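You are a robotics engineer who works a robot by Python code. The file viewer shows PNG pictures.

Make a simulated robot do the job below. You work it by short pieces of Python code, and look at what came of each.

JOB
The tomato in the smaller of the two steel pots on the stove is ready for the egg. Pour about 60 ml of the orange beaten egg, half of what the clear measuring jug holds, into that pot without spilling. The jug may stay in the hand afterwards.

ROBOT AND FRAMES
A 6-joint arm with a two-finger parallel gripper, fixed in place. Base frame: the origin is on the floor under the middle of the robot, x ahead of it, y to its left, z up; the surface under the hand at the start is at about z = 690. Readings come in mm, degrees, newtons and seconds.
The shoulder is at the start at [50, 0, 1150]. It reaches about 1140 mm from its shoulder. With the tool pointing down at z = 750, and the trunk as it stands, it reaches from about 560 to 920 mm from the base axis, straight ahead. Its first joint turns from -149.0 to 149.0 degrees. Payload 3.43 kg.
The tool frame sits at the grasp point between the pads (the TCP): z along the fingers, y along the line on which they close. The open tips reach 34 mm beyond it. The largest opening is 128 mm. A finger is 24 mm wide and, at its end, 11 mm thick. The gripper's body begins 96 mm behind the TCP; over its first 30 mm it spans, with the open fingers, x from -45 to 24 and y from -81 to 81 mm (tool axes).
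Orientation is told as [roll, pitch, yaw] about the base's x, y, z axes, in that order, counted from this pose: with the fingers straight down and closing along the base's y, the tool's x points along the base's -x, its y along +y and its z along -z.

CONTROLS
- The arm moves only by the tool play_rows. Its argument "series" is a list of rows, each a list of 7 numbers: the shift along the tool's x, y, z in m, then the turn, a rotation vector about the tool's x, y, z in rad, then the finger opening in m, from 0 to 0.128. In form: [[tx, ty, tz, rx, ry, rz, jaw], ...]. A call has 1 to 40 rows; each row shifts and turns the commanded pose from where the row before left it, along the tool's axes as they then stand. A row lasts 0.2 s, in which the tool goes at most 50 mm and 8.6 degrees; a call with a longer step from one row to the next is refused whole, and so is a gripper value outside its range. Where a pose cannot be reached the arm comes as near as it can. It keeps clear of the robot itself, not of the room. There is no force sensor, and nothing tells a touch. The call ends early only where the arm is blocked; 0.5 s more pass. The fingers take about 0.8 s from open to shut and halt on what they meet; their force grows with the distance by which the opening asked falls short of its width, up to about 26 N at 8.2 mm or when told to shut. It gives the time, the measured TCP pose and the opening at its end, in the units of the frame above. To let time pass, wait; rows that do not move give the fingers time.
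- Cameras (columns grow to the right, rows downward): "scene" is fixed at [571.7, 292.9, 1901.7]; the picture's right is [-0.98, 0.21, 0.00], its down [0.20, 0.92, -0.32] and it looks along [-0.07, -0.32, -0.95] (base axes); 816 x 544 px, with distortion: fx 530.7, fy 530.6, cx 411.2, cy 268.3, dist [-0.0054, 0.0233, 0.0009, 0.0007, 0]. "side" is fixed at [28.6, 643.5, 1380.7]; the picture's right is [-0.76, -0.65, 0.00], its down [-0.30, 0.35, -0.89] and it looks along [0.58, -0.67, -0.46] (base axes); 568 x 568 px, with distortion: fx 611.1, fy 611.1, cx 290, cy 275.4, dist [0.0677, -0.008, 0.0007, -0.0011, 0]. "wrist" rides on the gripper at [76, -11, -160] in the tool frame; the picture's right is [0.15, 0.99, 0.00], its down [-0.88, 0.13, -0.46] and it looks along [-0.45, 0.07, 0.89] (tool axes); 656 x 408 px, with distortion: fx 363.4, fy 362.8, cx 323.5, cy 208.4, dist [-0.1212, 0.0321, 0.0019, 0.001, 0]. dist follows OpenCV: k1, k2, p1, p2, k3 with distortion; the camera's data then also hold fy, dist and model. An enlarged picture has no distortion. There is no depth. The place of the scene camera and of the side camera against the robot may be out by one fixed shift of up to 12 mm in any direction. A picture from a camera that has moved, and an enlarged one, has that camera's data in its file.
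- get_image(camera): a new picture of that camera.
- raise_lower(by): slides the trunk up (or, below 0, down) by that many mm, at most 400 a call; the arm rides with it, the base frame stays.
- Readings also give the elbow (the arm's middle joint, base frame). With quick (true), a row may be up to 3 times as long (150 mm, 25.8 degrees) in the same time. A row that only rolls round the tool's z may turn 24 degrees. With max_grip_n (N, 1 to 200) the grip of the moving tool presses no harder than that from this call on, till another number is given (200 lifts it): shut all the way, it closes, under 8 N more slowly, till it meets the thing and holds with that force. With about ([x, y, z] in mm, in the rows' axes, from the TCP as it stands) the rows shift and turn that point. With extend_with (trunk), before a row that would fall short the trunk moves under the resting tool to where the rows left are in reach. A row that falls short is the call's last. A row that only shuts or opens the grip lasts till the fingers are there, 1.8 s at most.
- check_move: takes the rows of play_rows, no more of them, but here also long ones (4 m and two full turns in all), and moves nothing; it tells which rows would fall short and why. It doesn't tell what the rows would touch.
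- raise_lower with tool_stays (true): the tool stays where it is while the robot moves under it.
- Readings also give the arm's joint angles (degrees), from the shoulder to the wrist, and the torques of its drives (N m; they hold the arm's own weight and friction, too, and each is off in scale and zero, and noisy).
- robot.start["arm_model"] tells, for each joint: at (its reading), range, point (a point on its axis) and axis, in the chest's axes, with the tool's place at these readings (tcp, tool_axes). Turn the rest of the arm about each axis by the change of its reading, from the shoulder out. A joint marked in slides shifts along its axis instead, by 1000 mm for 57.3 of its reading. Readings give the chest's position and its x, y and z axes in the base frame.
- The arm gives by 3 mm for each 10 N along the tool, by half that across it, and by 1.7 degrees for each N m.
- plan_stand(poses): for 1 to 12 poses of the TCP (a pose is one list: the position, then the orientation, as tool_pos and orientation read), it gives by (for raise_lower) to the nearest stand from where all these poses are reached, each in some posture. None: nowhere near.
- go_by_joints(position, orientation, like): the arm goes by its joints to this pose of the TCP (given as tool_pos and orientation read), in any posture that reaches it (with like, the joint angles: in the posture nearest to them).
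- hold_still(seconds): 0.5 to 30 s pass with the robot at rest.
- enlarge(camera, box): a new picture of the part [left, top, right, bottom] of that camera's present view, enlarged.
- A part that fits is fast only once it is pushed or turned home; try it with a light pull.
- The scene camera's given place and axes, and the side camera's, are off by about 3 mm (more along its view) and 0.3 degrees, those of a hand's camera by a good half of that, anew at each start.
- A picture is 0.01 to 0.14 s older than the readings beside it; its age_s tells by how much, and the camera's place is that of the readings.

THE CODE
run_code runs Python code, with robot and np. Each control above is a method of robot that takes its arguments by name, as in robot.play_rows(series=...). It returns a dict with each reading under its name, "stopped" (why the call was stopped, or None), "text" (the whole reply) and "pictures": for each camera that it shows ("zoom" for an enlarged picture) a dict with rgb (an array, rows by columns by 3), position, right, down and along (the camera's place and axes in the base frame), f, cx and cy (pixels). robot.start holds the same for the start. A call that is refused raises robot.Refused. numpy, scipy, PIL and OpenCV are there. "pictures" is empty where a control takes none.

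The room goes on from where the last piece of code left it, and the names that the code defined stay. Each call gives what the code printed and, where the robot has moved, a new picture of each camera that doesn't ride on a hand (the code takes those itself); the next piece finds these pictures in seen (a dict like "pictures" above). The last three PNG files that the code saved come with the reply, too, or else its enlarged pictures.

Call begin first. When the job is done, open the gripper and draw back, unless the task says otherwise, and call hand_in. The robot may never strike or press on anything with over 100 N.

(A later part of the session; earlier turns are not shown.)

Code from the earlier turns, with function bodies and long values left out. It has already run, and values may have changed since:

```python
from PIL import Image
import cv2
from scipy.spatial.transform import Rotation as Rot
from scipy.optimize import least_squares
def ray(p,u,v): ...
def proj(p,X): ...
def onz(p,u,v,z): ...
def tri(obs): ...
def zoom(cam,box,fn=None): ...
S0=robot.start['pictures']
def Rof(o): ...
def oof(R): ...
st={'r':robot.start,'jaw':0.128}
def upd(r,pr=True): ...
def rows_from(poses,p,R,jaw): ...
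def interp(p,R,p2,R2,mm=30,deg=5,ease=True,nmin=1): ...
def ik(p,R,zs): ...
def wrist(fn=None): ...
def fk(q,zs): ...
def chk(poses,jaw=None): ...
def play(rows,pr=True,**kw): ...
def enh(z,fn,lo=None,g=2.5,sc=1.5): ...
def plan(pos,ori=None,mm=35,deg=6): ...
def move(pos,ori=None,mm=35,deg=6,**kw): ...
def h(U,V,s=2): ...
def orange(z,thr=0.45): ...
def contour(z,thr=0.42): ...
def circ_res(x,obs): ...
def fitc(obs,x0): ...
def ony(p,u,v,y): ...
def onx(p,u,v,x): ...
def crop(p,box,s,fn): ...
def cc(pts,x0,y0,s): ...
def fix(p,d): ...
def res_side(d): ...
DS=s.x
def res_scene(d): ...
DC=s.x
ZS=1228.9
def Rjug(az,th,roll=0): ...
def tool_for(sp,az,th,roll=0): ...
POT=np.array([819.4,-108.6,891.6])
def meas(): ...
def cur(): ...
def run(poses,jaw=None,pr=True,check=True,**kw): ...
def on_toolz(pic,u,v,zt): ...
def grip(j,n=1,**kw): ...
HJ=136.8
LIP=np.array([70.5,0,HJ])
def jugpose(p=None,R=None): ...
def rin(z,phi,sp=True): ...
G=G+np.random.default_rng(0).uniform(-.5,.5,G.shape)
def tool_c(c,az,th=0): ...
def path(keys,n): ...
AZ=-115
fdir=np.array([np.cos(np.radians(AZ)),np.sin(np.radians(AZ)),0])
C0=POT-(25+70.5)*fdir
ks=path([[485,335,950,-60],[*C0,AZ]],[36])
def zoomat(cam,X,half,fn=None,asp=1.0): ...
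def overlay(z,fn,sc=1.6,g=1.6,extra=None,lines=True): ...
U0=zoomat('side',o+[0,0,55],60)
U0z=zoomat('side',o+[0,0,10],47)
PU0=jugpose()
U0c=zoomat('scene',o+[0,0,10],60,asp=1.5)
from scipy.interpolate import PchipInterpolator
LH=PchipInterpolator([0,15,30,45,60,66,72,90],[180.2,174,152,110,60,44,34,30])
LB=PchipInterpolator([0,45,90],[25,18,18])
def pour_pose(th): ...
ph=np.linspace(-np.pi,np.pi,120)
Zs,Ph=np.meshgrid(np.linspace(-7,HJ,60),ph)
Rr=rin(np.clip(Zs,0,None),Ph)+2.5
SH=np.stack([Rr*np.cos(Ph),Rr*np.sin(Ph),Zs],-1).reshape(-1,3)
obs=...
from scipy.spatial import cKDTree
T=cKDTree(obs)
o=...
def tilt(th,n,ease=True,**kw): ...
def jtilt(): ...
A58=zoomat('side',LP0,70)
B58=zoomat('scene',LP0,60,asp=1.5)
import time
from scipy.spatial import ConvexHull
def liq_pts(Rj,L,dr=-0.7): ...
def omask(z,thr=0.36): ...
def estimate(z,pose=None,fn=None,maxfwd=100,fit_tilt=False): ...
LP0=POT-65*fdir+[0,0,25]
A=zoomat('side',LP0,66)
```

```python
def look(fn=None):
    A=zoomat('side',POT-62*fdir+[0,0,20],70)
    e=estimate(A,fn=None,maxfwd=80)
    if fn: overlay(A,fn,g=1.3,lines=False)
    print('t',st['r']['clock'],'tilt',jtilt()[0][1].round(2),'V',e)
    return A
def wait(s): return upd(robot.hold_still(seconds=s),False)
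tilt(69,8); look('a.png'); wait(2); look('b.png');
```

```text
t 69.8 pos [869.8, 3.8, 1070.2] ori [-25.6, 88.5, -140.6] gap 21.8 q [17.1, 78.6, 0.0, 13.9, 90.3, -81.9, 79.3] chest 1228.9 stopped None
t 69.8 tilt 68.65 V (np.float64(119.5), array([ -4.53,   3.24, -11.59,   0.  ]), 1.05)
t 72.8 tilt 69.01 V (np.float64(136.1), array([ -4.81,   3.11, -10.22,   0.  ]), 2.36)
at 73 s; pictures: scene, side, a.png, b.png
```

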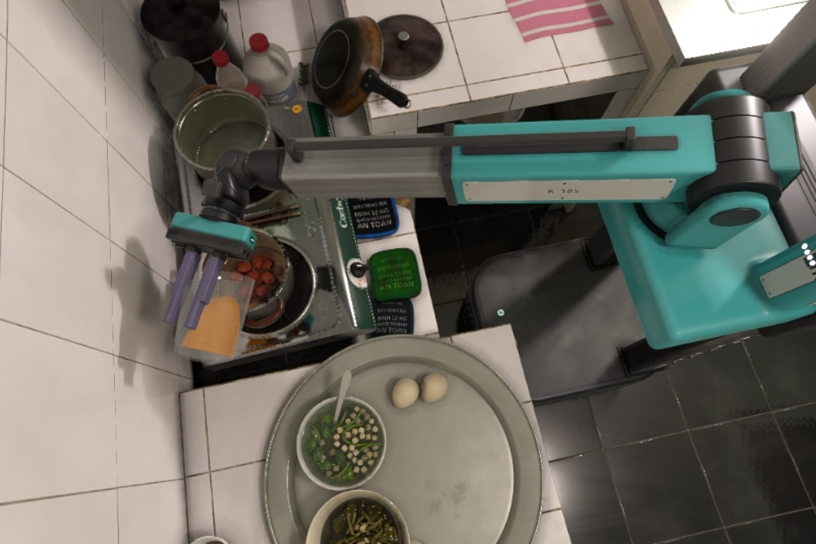

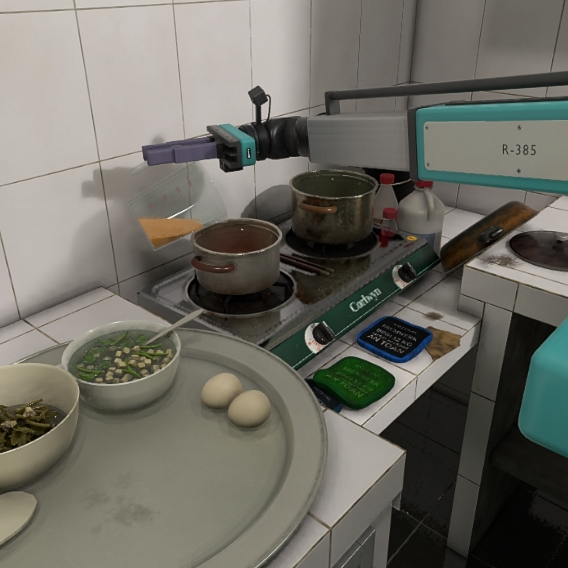

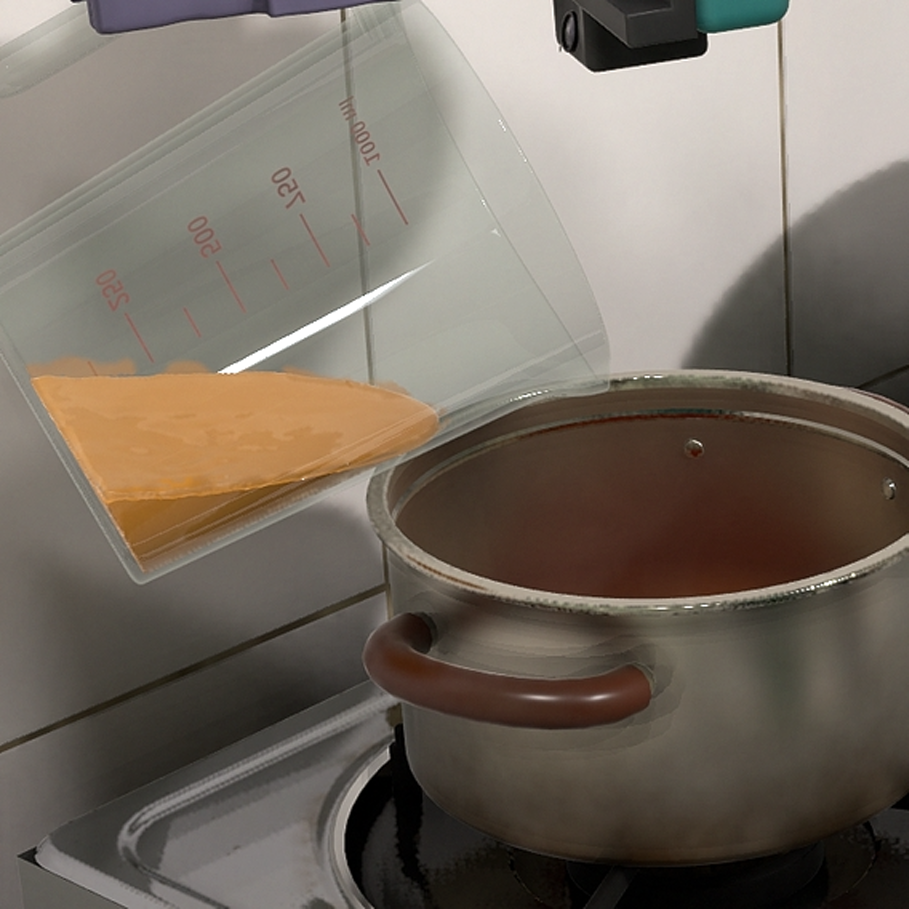

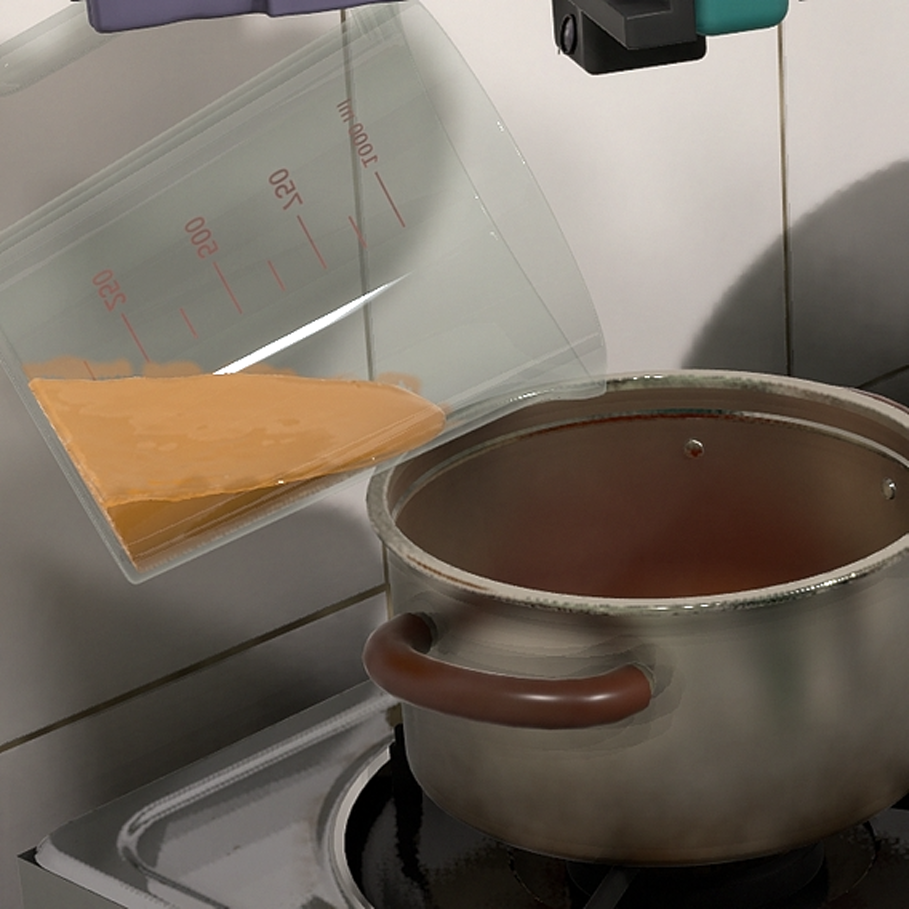

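```python
def snap(fn=None):
    A=zoomat('side',POT-62*fdir+[0,0,20],70); A['pose']=jugpose(); A['tilt']=jtilt()[0][1]; A['t']=st['r']['clock']
    if fn: overlay(A,fn,g=1.3,lines=False)
    return A
LOG=[]
tilt(72,6); wait(1.5); LOG.append(snap('a.png'))
tilt(74,5); wait(1.5); LOG.append(snap('b.png'))
print([a['tilt'] for a in LOG])
A=LOG[-1]; o_=orange(A)
print(np.round(o_[222:245,70],2), A['rgb'][222:245:3,70])
```

```text
t 75.8 pos [866.7, -4.0, 1071.9] ori [-169.4, 88.0, 75.7] gap 21.8 q [17.6, 77.7, 0.0, 14.1, 93.5, -83.2, 77.7] chest 1228.9 stopped None
t 79.6 pos [865.2, -7.0, 1075.2] ori [-171.7, 85.8, 73.2] gap 21.8 q [17.9, 77.2, 0.0, 14.0, 95.6, -83.9, 77.2] chest 1228.9 stopped None
[np.float64(71.96307648223114), np.float64(74.15791219212065)]
[0.4  0.39 0.39 0.38 0.35 0.35 0.4  0.46 0.49 0.55 0.54 0.54 0.54 0.54
 0.54 0.54 0.54 0.55 0.56 0.56 0.55 0.54 0.53] [[132 104  77]
 [128 103  78]
 [130 103  76]
 [153 111  66]
 [162 118  72]
 [164 119  73]
 [160 117  68]
 [163 118  72]]
at 81 s; pictures: scene, side, a.png, b.png
```

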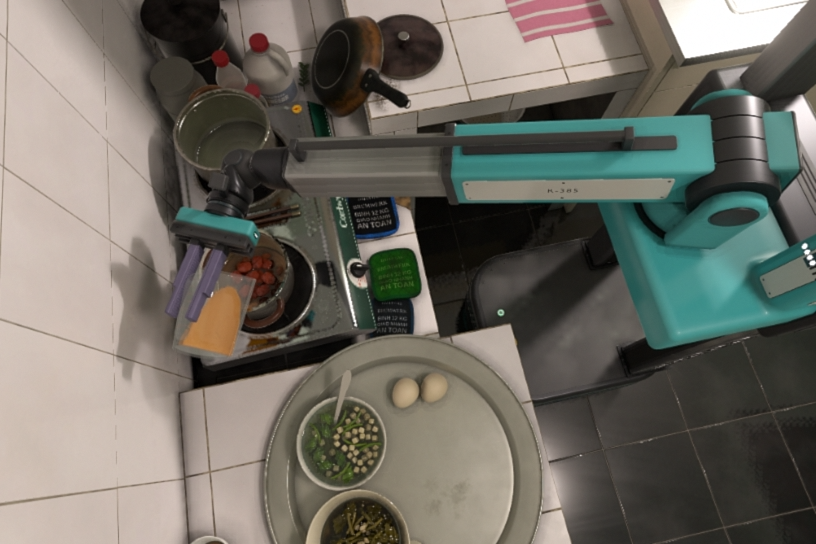

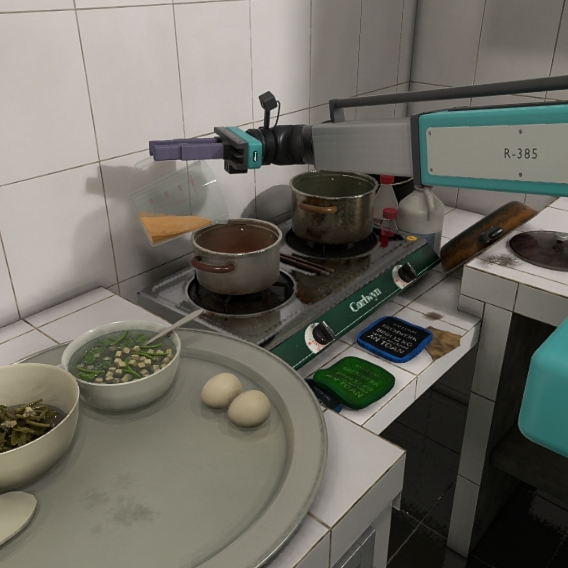

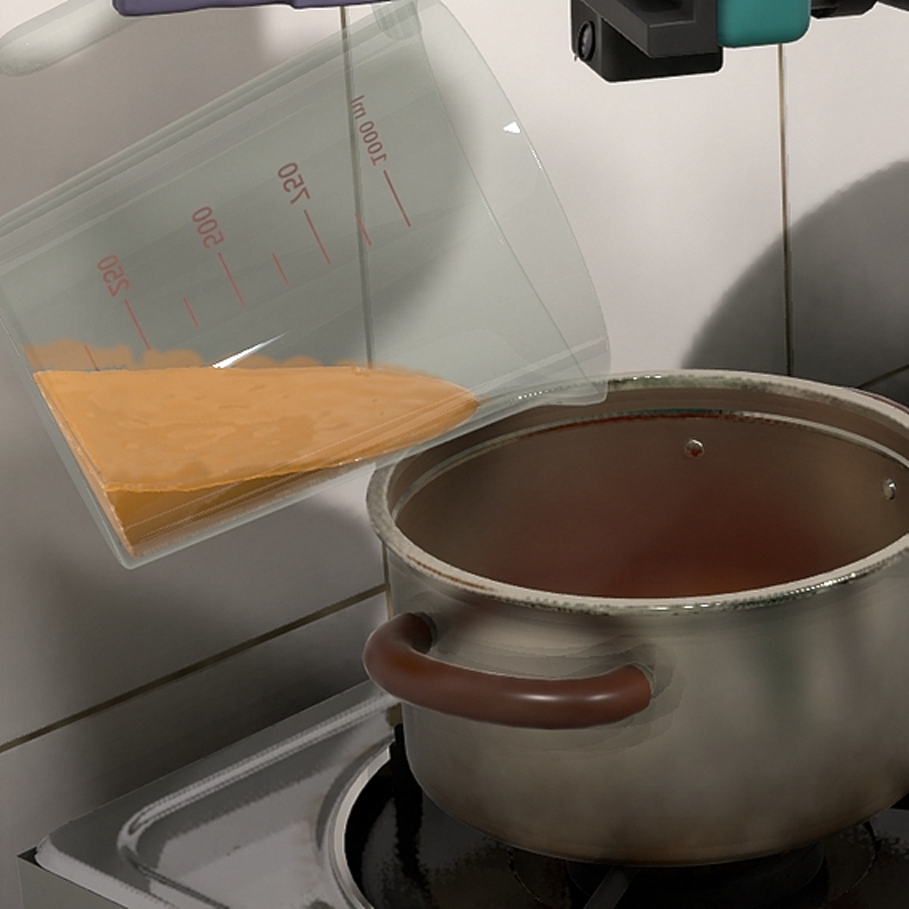

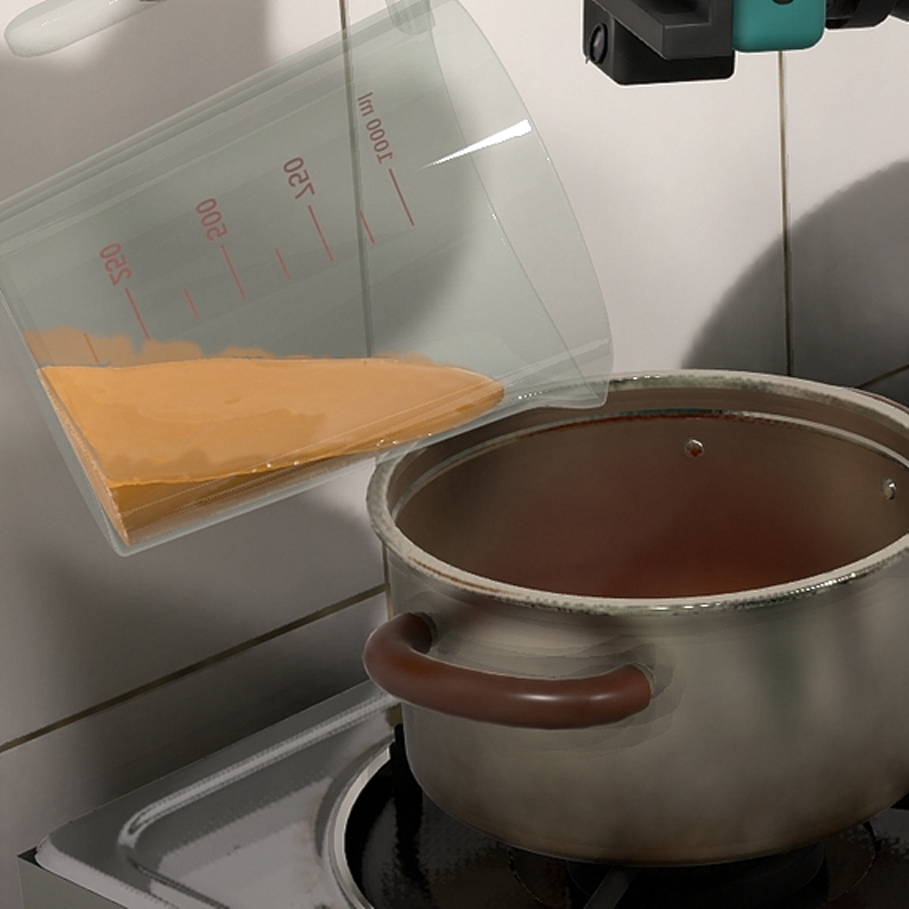

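```python
THR={'v':0.47}
def omask(z):
    im=cv2.GaussianBlur(z['rgb'].astype(float),(0,0),0.8)
    return ((im[...,0]-im[...,2])/(im[...,0]+5)>THR['v'])&(im[...,0]>55)&(im[...,1]>0.52*im[...,0])
LOG.append(snap())
for a in LOG:
    t0=time.time(); print(a['tilt'],estimate(a,a['pose'],fn='a.png',maxfwd=85),estimate(a,a['pose'],maxfwd=85,fit_tilt=True),omask(a).sum(),time.time()-t0)
B=zoomat('scene',POT-50*fdir+[0,0,30],50,asp=1.5); overlay(B,'b.png',g=1.3)
```

```text
71.96307648223114 (np.float64(90.7), array([ -4.27,   0.91, -18.35,   0.  ]), 2.15) (np.float64(91.5), array([ -4.91,   5.33, -12.35,  -6.5 ]), 2.47) 22304 1.0603210926055908
74.15791219212065 (np.float64(109.9), array([ -1.71,   0.67, -18.72,   0.  ]), 1.51) (np.float64(113.8), array([ -1.36,  -0.06, -19.4 ,   0.92]), 1.3) 22099 0.9851589202880859
74.15791219212065 (np.float64(108.1), array([ -1.82,   0.65, -18.9 ,   0.  ]), 1.49) (np.float64(111.8), array([ -1.53,   0.03, -19.47,   0.82]), 1.39) 22407 0.9850244522094727
at 82 s; pictures: a.png, b.png
```

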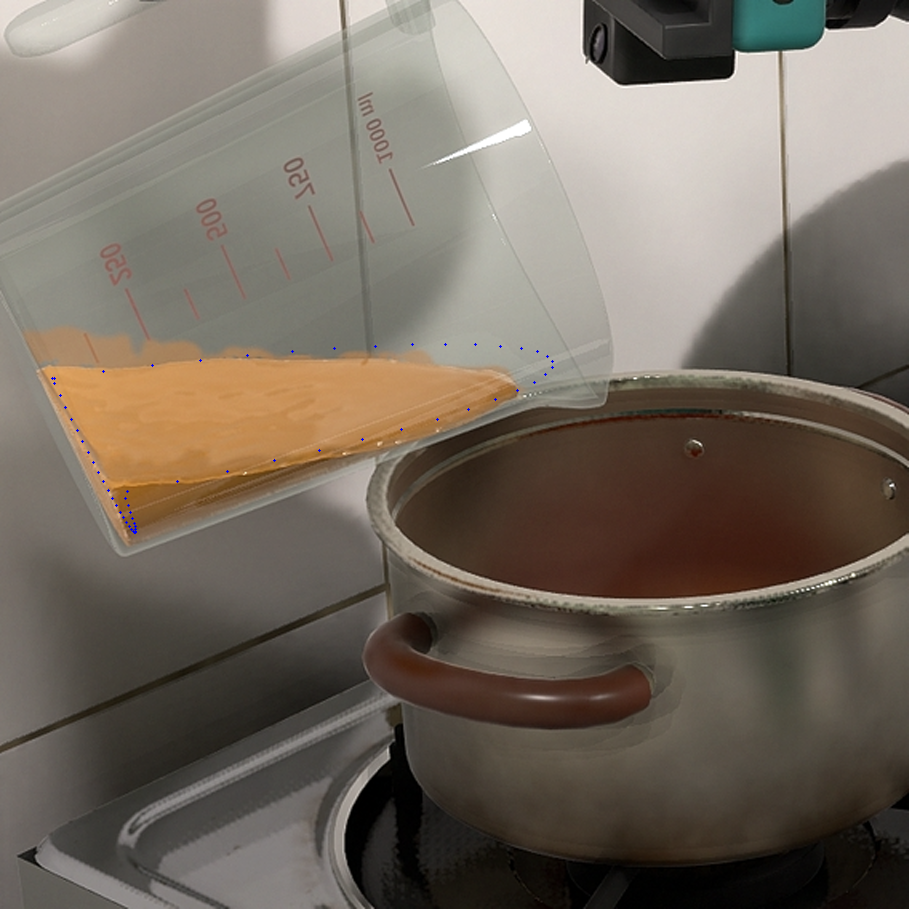

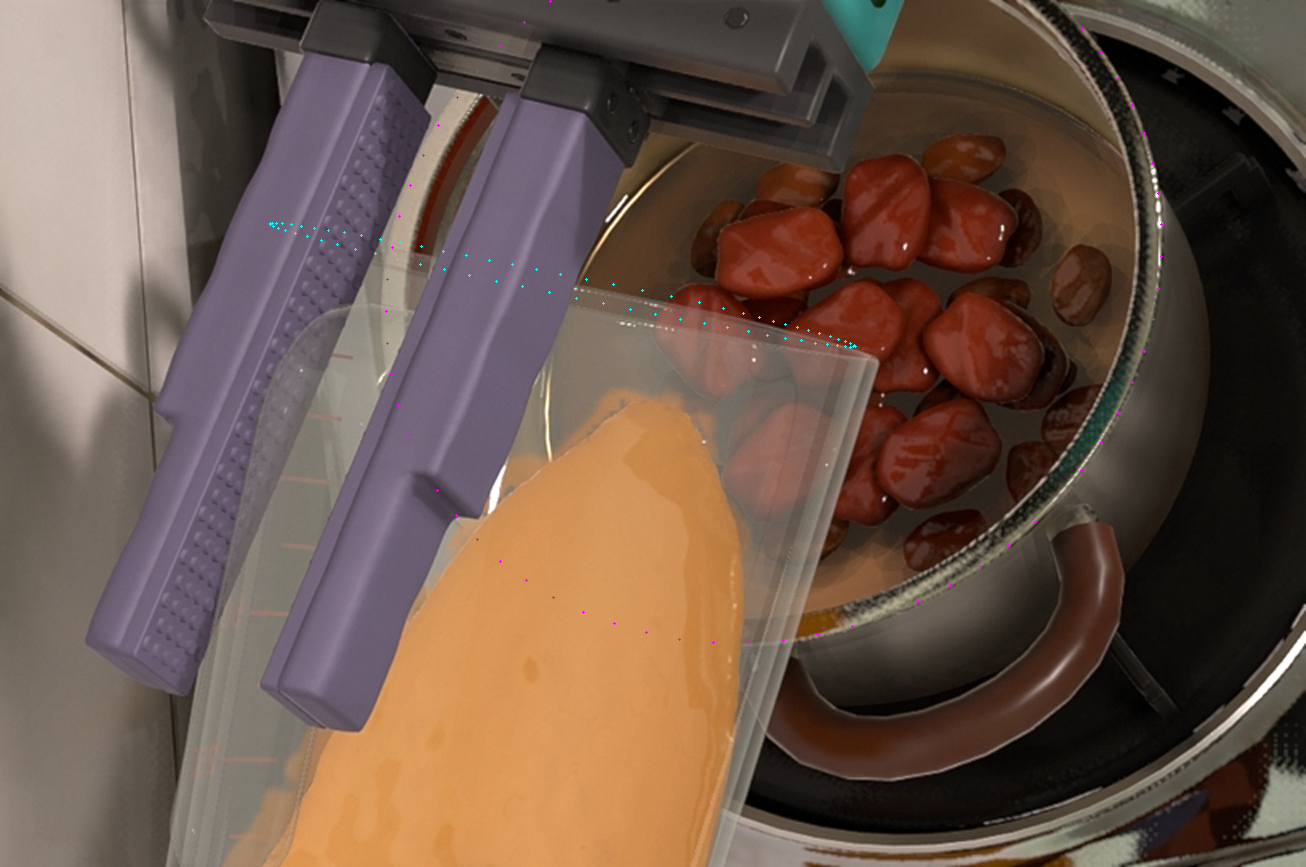

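```python
THR['v']=0.45
Gs=G[::7]
def model_area(z,V):
    o,Rj=z['pose']; L=np.partition(Gs@Rj[2],int(V*1000/7))[int(V*1000/7)]
    P=liq_pts(Rj,L); P[:,2]=np.minimum(P[:,2],95)
    return ConvexHull(proj(z,o+P@Rj.T)).volume
def area(z):
    o,Rj=z['pose']; m=omask(z).astype(np.uint8); m=cv2.morphologyEx(m,cv2.MORPH_OPEN,np.ones((3,3),np.uint8))
    c=max(cv2.findContours(m,cv2.RETR_EXTERNAL,cv2.CHAIN_APPROX_NONE)[0],key=cv2.contourArea)
    f=np.zeros_like(m); cv2.drawContours(f,[c],-1,1,-1)
    ys,xs=np.nonzero(f)
    a=proj(z,o+Rj@[50,-30,92])[0]; b=proj(z,o+Rj@[50,30,92])[0]
    cut=(a[0]+b[0])/2
    return (xs<cut).sum(), xs.max(), ys.max()
Vs=np.array([30,45,60,80,100,120,150])
def vol(z,k=None):
    a=area(z)[0]/(k or KA); return round(float(np.interp(a,[model_area(z,v) for v in Vs],Vs)),1)
print([area(a)[0]/model_area(a,120) for a in LOG])
KA=np.mean([area(a)[0]/model_area(a,120) for a in LOG[1:]])
print([round(model_area(LOG[-1],v)) for v in Vs],[vol(a) for a in LOG])
def strip(L,fn,box=(0,170,460,400),cols=3):
    ims=[]
    for a in L:
        im=np.clip(a['rgb'][box[1]:box[3],box[0]:box[2]]*1.3,0,255).astype(np.uint8).copy()
        cv2.putText(im,'t%.1f th%.1f V%s'%(a['t'],a['tilt'],a.get('V','')),(5,18),0,0.6,(0,0,255),2); ims.append(im)
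    while len(ims)%cols: ims.append(0*ims[0])
    Image.fromarray(np.vstack([np.hstack(ims[i:i+cols]) for i in range(0,len(ims),cols)])).save(fn)
def watch(sched,Vstop,back=66):
    L=[]
    for th,n in sched:
        if abs(th-st['th'])>1e-6: tilt(th,2,check=False,pr=False)
        for i in range(n):
            if i: wait(0.5)
            a=snap(); a['V']=vol(a); L.append(a); print(a['t'],round(a['tilt'],2),a['V'],area(a))
            if a['V']<Vstop: tilt(back,4,check=False); return L
    tilt(back,4,check=False); return L
print(chk([pour_pose(t) for t in (76,80,85,60)]))
L1=watch([(75,3),(76,4),(77,5)],85)
wait(1); L1.append(snap())
strip(L1,'a.png')
```

```text
[np.float64(0.9372569610510719), np.float64(0.9097584996202228), np.float64(0.9107386667952491)]
[8772, 11395, 13394, 15227, 16896, 18364, 20365] [128.2, 119.9, 120.1]
every row is in reach
82.9 75.07 119.4 (np.int64(16614), np.int64(326), np.int64(328))
83.6 75.07 120.9 (np.int64(16709), np.int64(328), np.int64(328))
84.3 75.07 121.3 (np.int64(16734), np.int64(344), np.int64(328))
85.1 75.85 116.6 (np.int64(16459), np.int64(350), np.int64(325))
85.8 75.85 116.3 (np.int64(16433), np.int64(351), np.int64(326))
86.5 75.85 117.9 (np.int64(16538), np.int64(349), np.int64(325))
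87.2 75.85 116.4 (np.int64(16439), np.int64(347), np.int64(325))
88.0 76.96 110.1 (np.int64(15964), np.int64(343), np.int64(322))
88.7 76.96 111.6 (np.int64(16062), np.int64(341), np.int64(321))
89.4 76.96 112.1 (np.int64(16096), np.int64(342), np.int64(322))
90.1 76.96 112.4 (np.int64(16115), np.int64(342), np.int64(321))
90.8 76.96 112.8 (np.int64(16144), np.int64(342), np.int64(322))
t 92.3 pos [873.6, 9.4, 1072.9] ori [-6.7, 86.0, -121.7] gap 21.8 q [16.4, 79.6, 0.0, 13.9, 87.6, -80.8, 80.6] chest 1228.9 stopped None
at 93 s; pictures: scene, side, a.png
```

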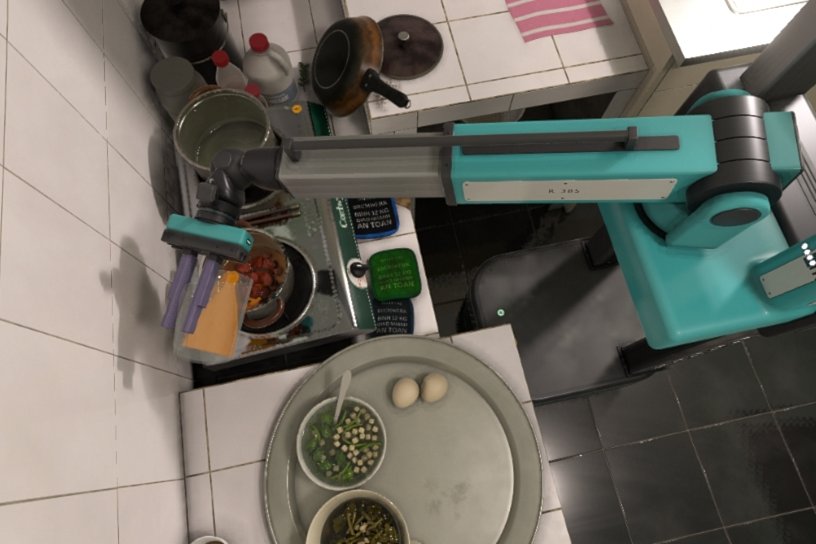

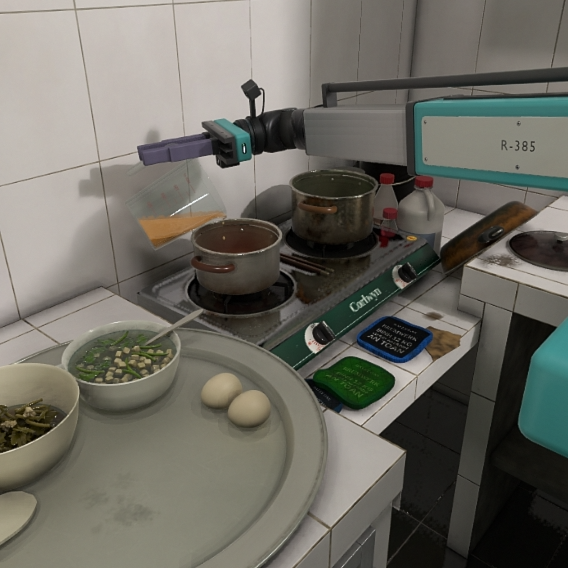

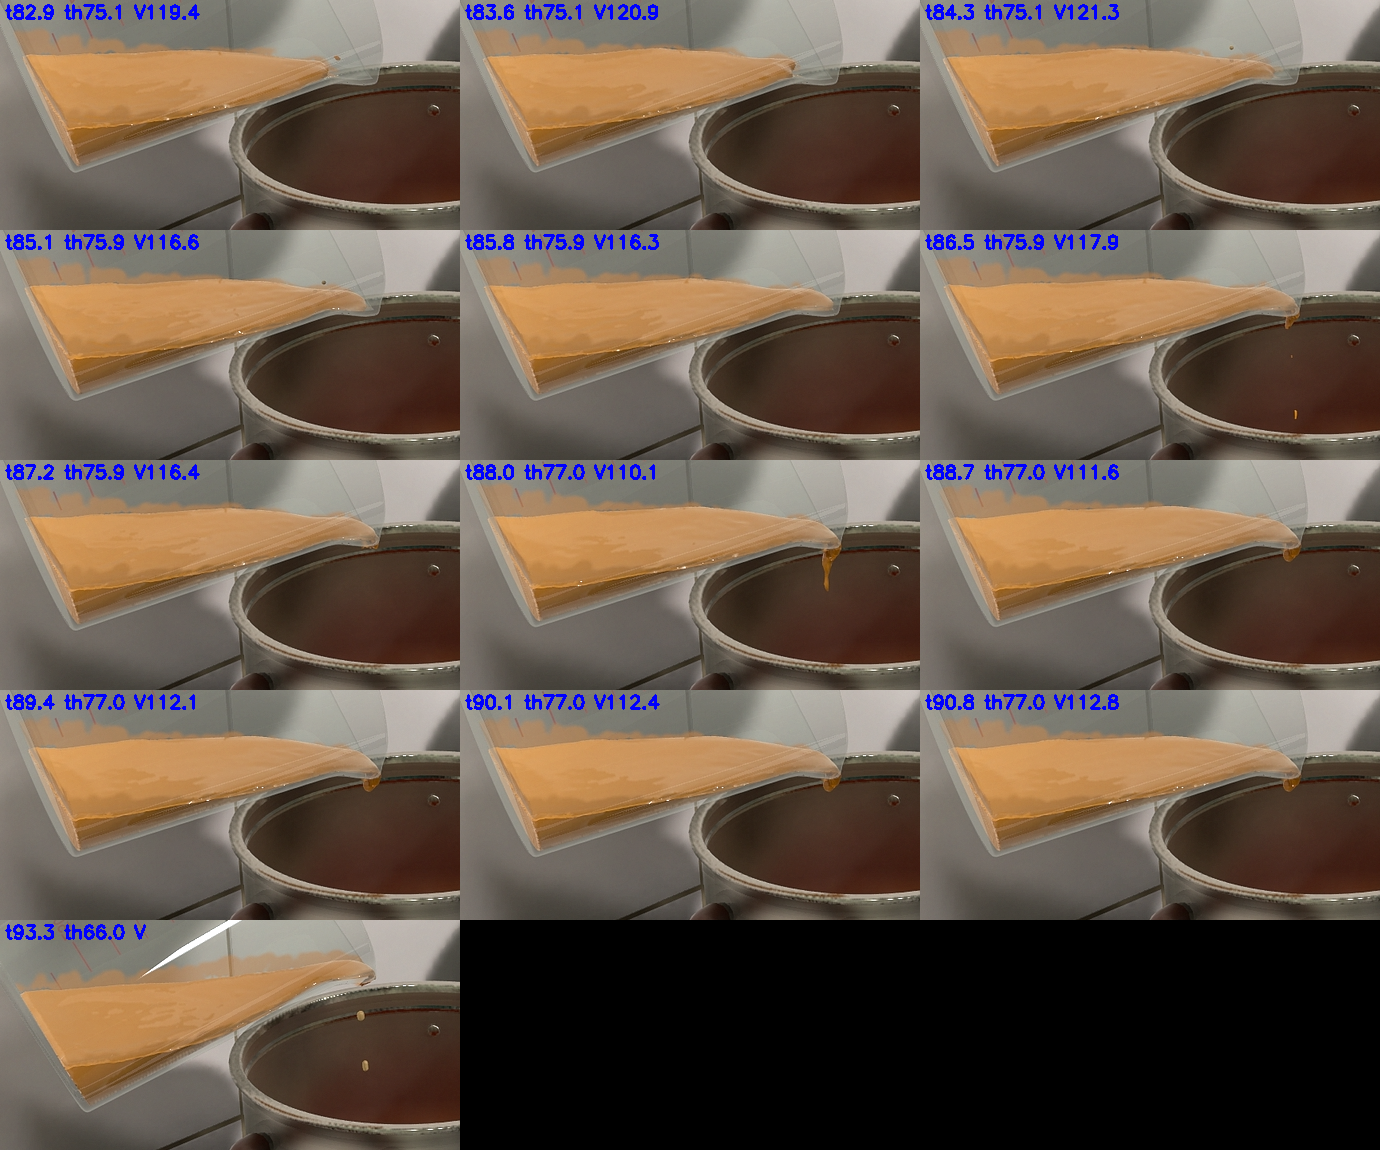

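```python
tilt(76,8,pr=False)
L2=watch([(78,3),(79,4),(80,5)],85)
wait(1); L2.append(snap())
strip(L2,'a.png')
B=zoomat('scene',POT-20*fdir+[0,0,0],55,asp=1.5); overlay(B,'b.png',g=1.3,lines=False)
```

```text
99.9 77.77 109.0 (np.int64(15754), np.int64(344), np.int64(314))
100.6 77.67 109.3 (np.int64(15784), np.int64(337), np.int64(312))
101.3 77.67 108.6 (np.int64(15741), np.int64(337), np.int64(312))
102.1 78.89 106.5 (np.int64(15482), np.int64(336), np.int64(307))
102.7 78.89 107.8 (np.int64(15566), np.int64(336), np.int64(307))
103.4 78.89 108.3 (np.int64(15589), np.int64(336), np.int64(307))
104.1 78.89 107.8 (np.int64(15563), np.int64(336), np.int64(307))
104.9 79.87 102.7 (np.int64(15096), np.int64(346), np.int64(303))
105.6 79.87 30.0 (np.int64(4474), np.int64(296), np.int64(246))
t 107.0 pos [872.6, 10.2, 1072.4] ori [-9.5, 86.0, -124.6] gap 21.8 q [16.5, 79.5, 0.0, 13.9, 87.7, -80.9, 80.6] chest 1228.9 stopped None
at 109 s; pictures: scene, side, a.png, b.png
```

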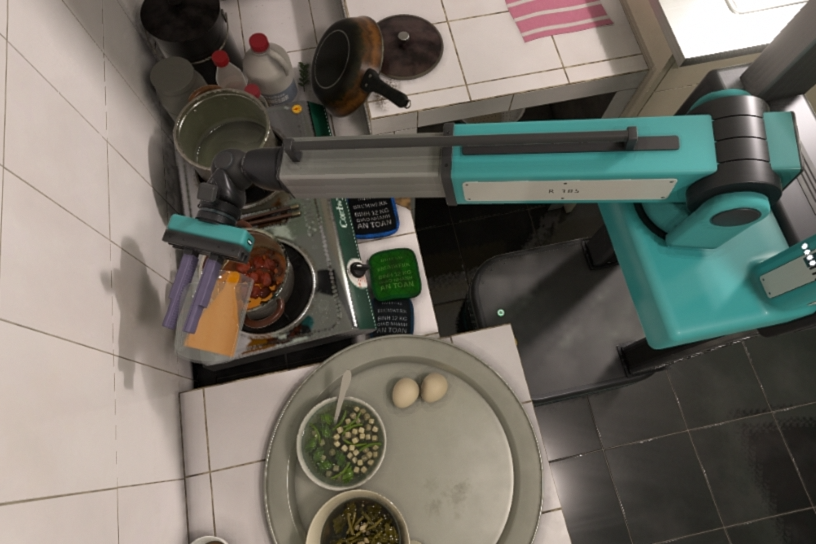

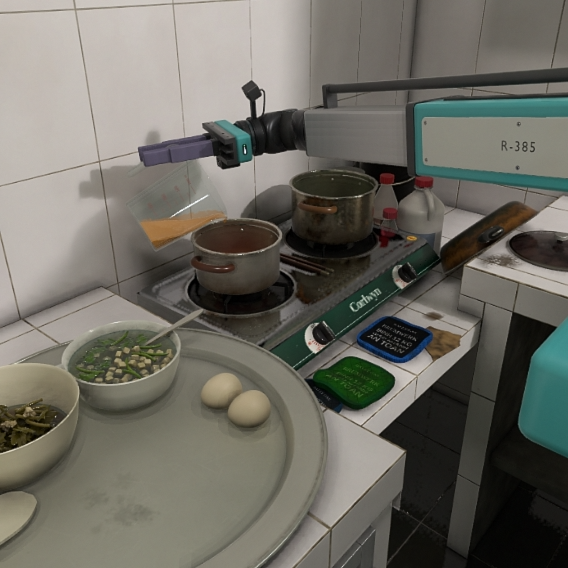

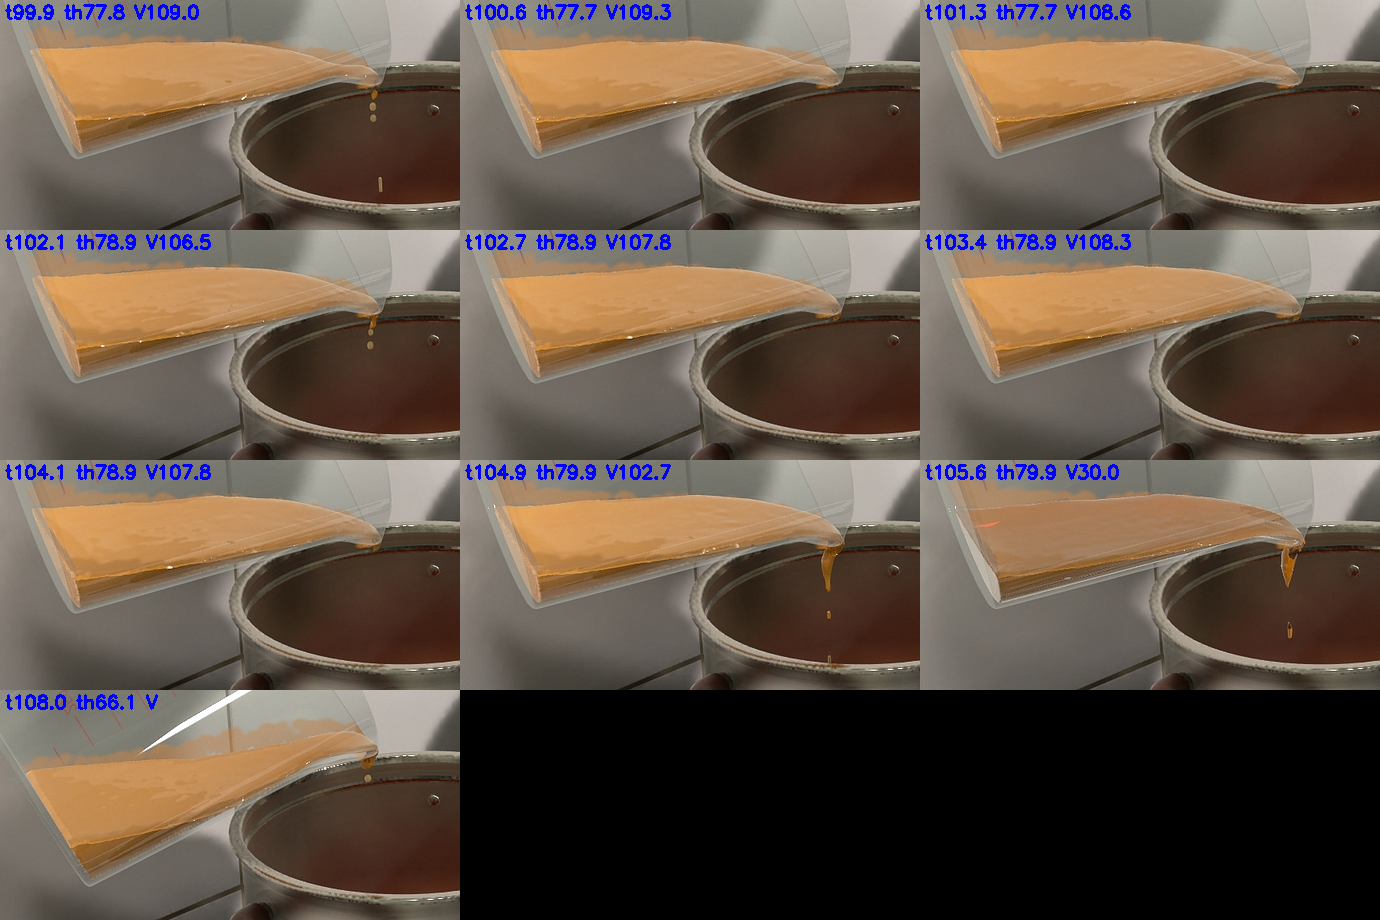

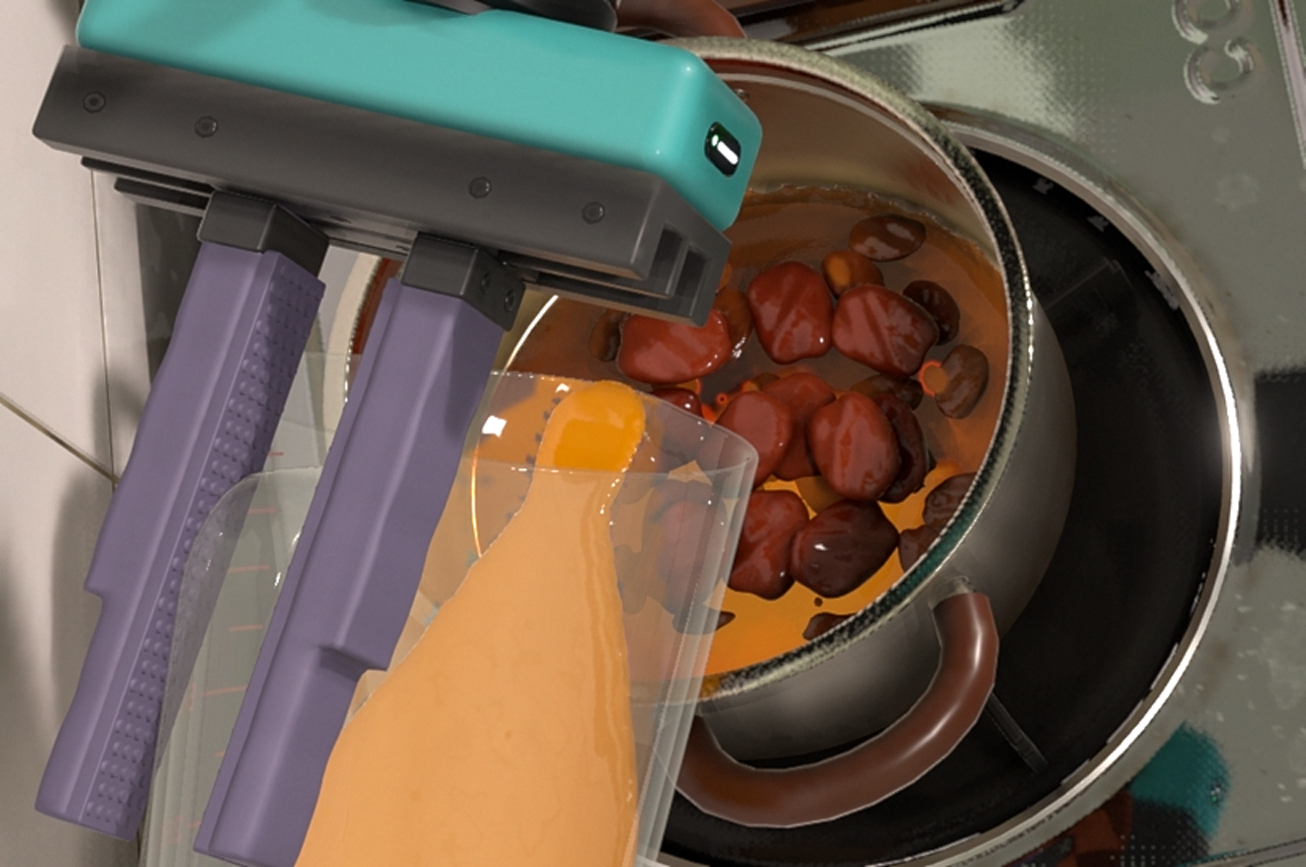

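```python
tilt(55,8,pr=False); wait(3); D1=snap('c.png')
tilt(0,26); wait(4)
o,Rj=jugpose()
U1z=zoomat('side',o+[0,0,10],47); U1z['pose']=jugpose(); overlay(U1z,'b.png',lines=False)
U1=zoomat('side',o+[0,0,55],60); overlay(U1,'a.png',lines=False)
THR['v']=0.36; print(estimate(U1z,U1z['pose']), estimate(U0z,PU0))
```

```text
t 123.7 pos [899.9, 65.3, 1027.4] ori [0.6, 20.0, -115.2] gap 21.8 q [0.6, 92.2, 0.0, 16.8, 18.0, -83.5, 114.0] chest 1228.9 stopped None
(np.float64(116.3), array([-0.42,  7.64, 15.36,  0.  ]), 0.63) (np.float64(129.2), array([ 0.09,  7.16, 17.02,  0.  ]), 0.43)
at 129 s; pictures: scene, side, c.png, b.png, a.png
```

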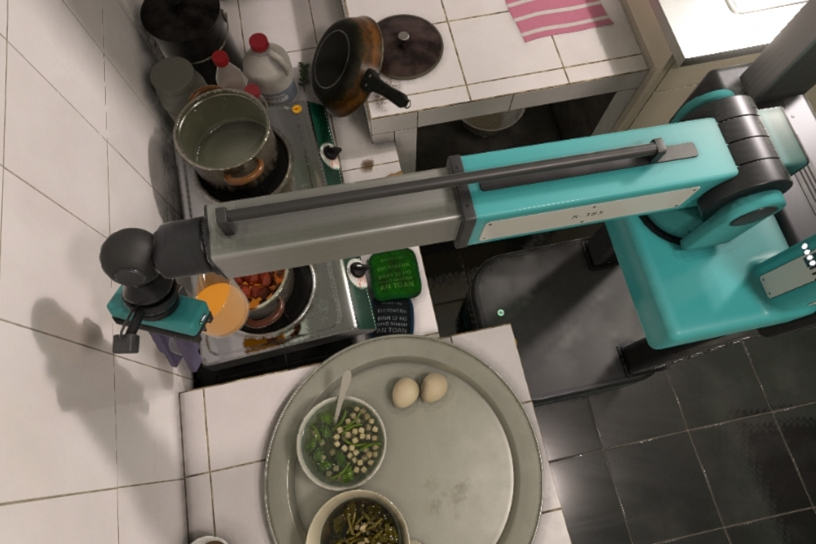

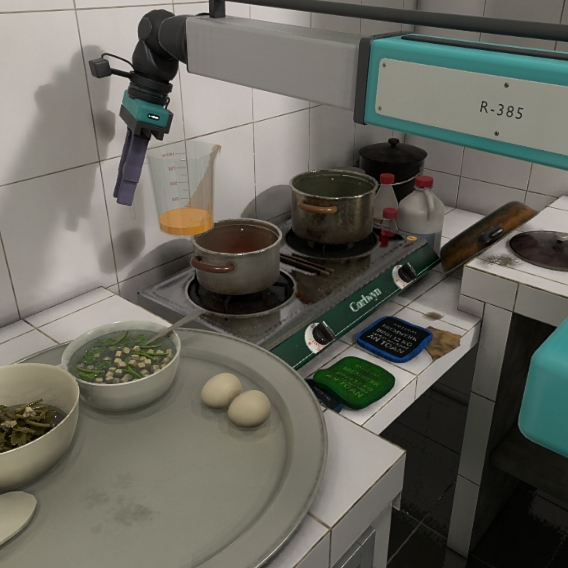

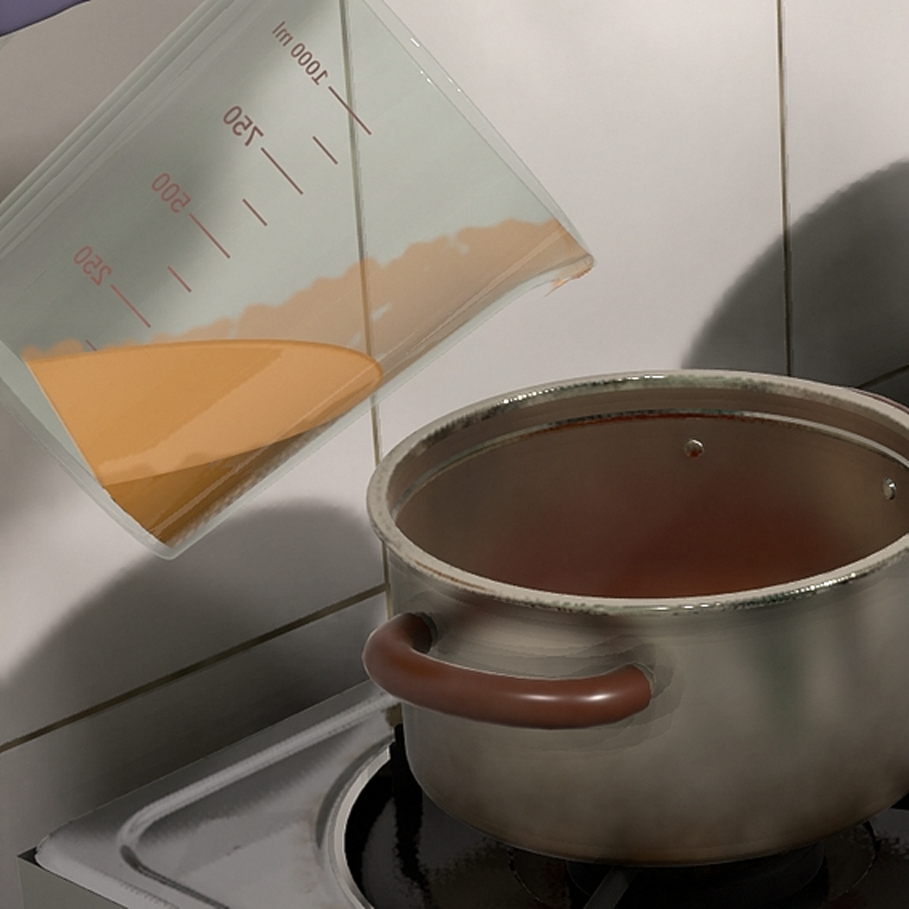

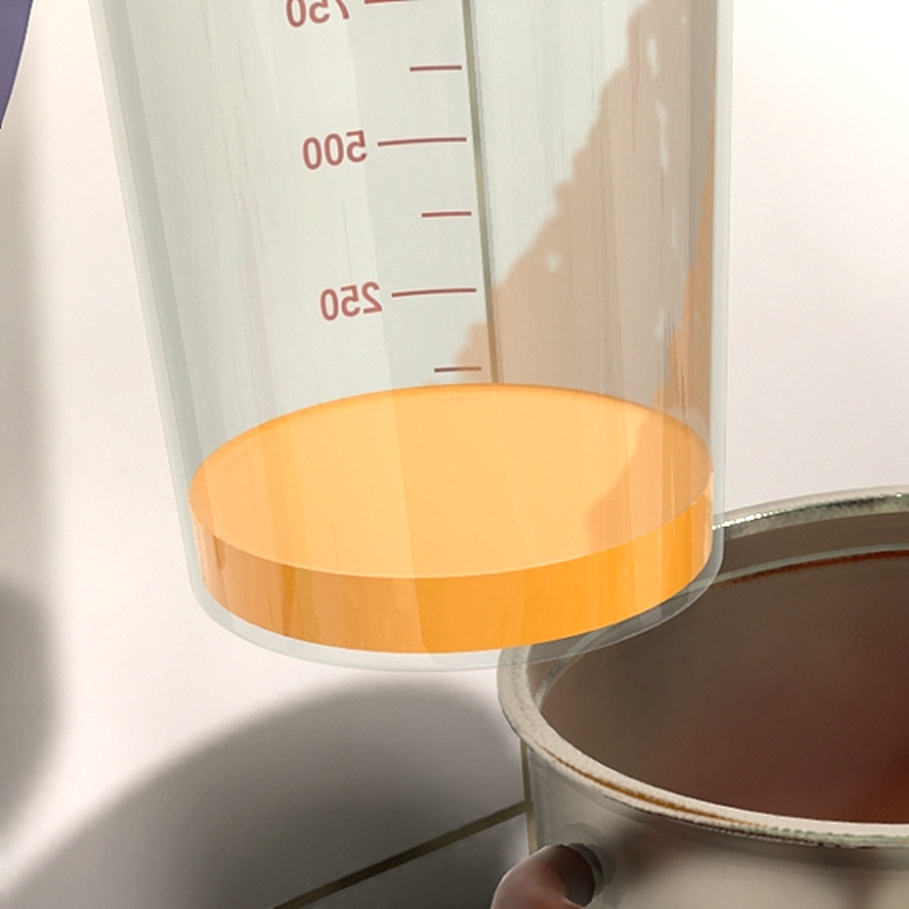

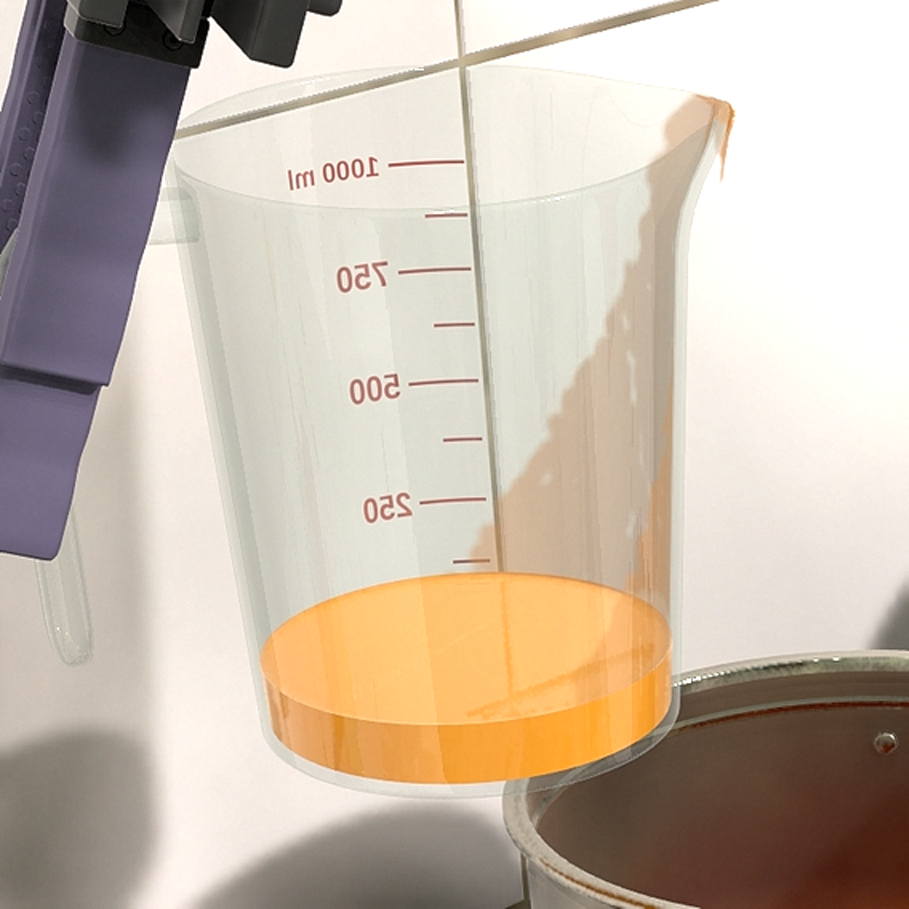

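```python
def omask(z):
    im=cv2.GaussianBlur(z['rgb'].astype(float),(0,0),0.8); r=(im[...,0]-im[...,2])/(im[...,0]+5)
    thr=THR['v']
    if thr is None:
        o,Rj=z['pose']; u,v=proj(z,o+Rj@[38,0,30])[0].astype(int)
        thr=min(0.45,np.median(r[v-8:v+12,u-25:u+25])-0.07)
    return (r>thr)&(im[...,0]>55)&(im[...,1]>0.52*im[...,0])
THR['v']=None
print([vol(a) for a in L1[:-1]+L2[:-1]])
def depth(z):
    im=cv2.GaussianBlur(z['rgb'].astype(float),(0,0),0.7); out=[]
    for u in range(262,300,6):
        col=im[:,u-2:u+3].mean(1); r=(col[:,0]-col[:,2])/(col[:,0]+5)
        ys=np.nonzero((r>0.42)&(col[:,0]>120))[0]; a,b=ys.min(),ys.max()
        d=np.gradient(r)
        def pk(lo,hi,s):
            i=lo+np.argmax(s*d[lo:hi]); w=np.clip(s*d[i-2:i+3],0,None); return (w*np.arange(i-2,i+3)).sum()/w.sum()
        top=pk(a-4,a+4,1); bot=pk(b-4,b+5,-1); mid=pk(int(top)+100,int(bot)-6,1)
        out.append([bot-mid,bot-top])
    return np.median(out,0)
print(depth(U0z),depth(U1z),U0z['f'],U1z['f'])
```

```text
[119.4, 120.9, 121.3, 116.6, 116.3, 117.9, 116.4, 110.1, 111.6, 112.1, 112.4, 112.8, 109.0, 109.3, 108.6, 106.5, 107.8, 108.3, 107.8, 102.7, 141.9]
[ 51.73 173.17] [ 47.04 167.94] 3703.2 3700.1
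at 129 s; pictures: none, as the robot has not moved
```

```python
a=L2[-2]; b=L2[-3]
for x in (a,b):
    print(x['rgb'][205:300:4,120].tolist()); print(np.round(orange(x)[205:300:4,120],2))
ims=[np.clip(x['rgb'][170:400,0:460]*1.3,0,255).astype(np.uint8) for x in (a,b)]
rs=[cv2.applyColorMap(np.clip((cv2.GaussianBlur(orange(x),(0,0),1)[170:400,0:460]-0.2)*600,0,255).astype(np.uint8),cv2.COLORMAP_JET)[...,::-1] for x in (a,b)]
Image.fromarray(np.vstack([np.hstack(ims),np.hstack(rs)])).resize((1380,690)).save('a.png')
```

```text
[[131, 103, 75], [132, 104, 76], [148, 121, 99], [133, 95, 64], [131, 94, 63], [131, 96, 64], [128, 93, 63], [130, 95, 66], [131, 98, 72], [128, 95, 66], [130, 98, 71], [129, 98, 72], [129, 98, 71], [127, 96, 71], [126, 96, 69], [125, 94, 66], [123, 91, 63], [120, 91, 64], [120, 91, 62], [128, 94, 56], [93, 66, 33], [89, 66, 42], [84, 63, 43], [80, 64, 45]]
[0.41 0.41 0.32 0.5  0.5  0.49 0.49 0.47 0.43 0.47 0.44 0.43 0.43 0.42
 0.44 0.45 0.47 0.45 0.46 0.54 0.61 0.5  0.46 0.41]
[[131, 101, 74], [129, 100, 70], [166, 120, 69], [167, 121, 71], [166, 119, 70], [166, 120, 71], [167, 122, 73], [164, 119, 71], [164, 120, 73], [165, 122, 75], [165, 121, 74], [165, 121, 75], [164, 120, 73], [162, 120, 73], [157, 114, 66], [147, 103, 57], [138, 97, 54], [135, 95, 54], [133, 92, 49], [147, 104, 55], [101, 69, 33], [98, 70, 41], [101, 76, 53], [99, 77, 59]]
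[0.42 0.44 0.57 0.56 0.56 0.56 0.55 0.55 0.54 0.53 0.54 0.53 0.54 0.53
 0.56 0.59 0.59 0.58 0.61 0.61 0.64 0.55 0.45 0.38]
at 129 s; pictures: a.png
```

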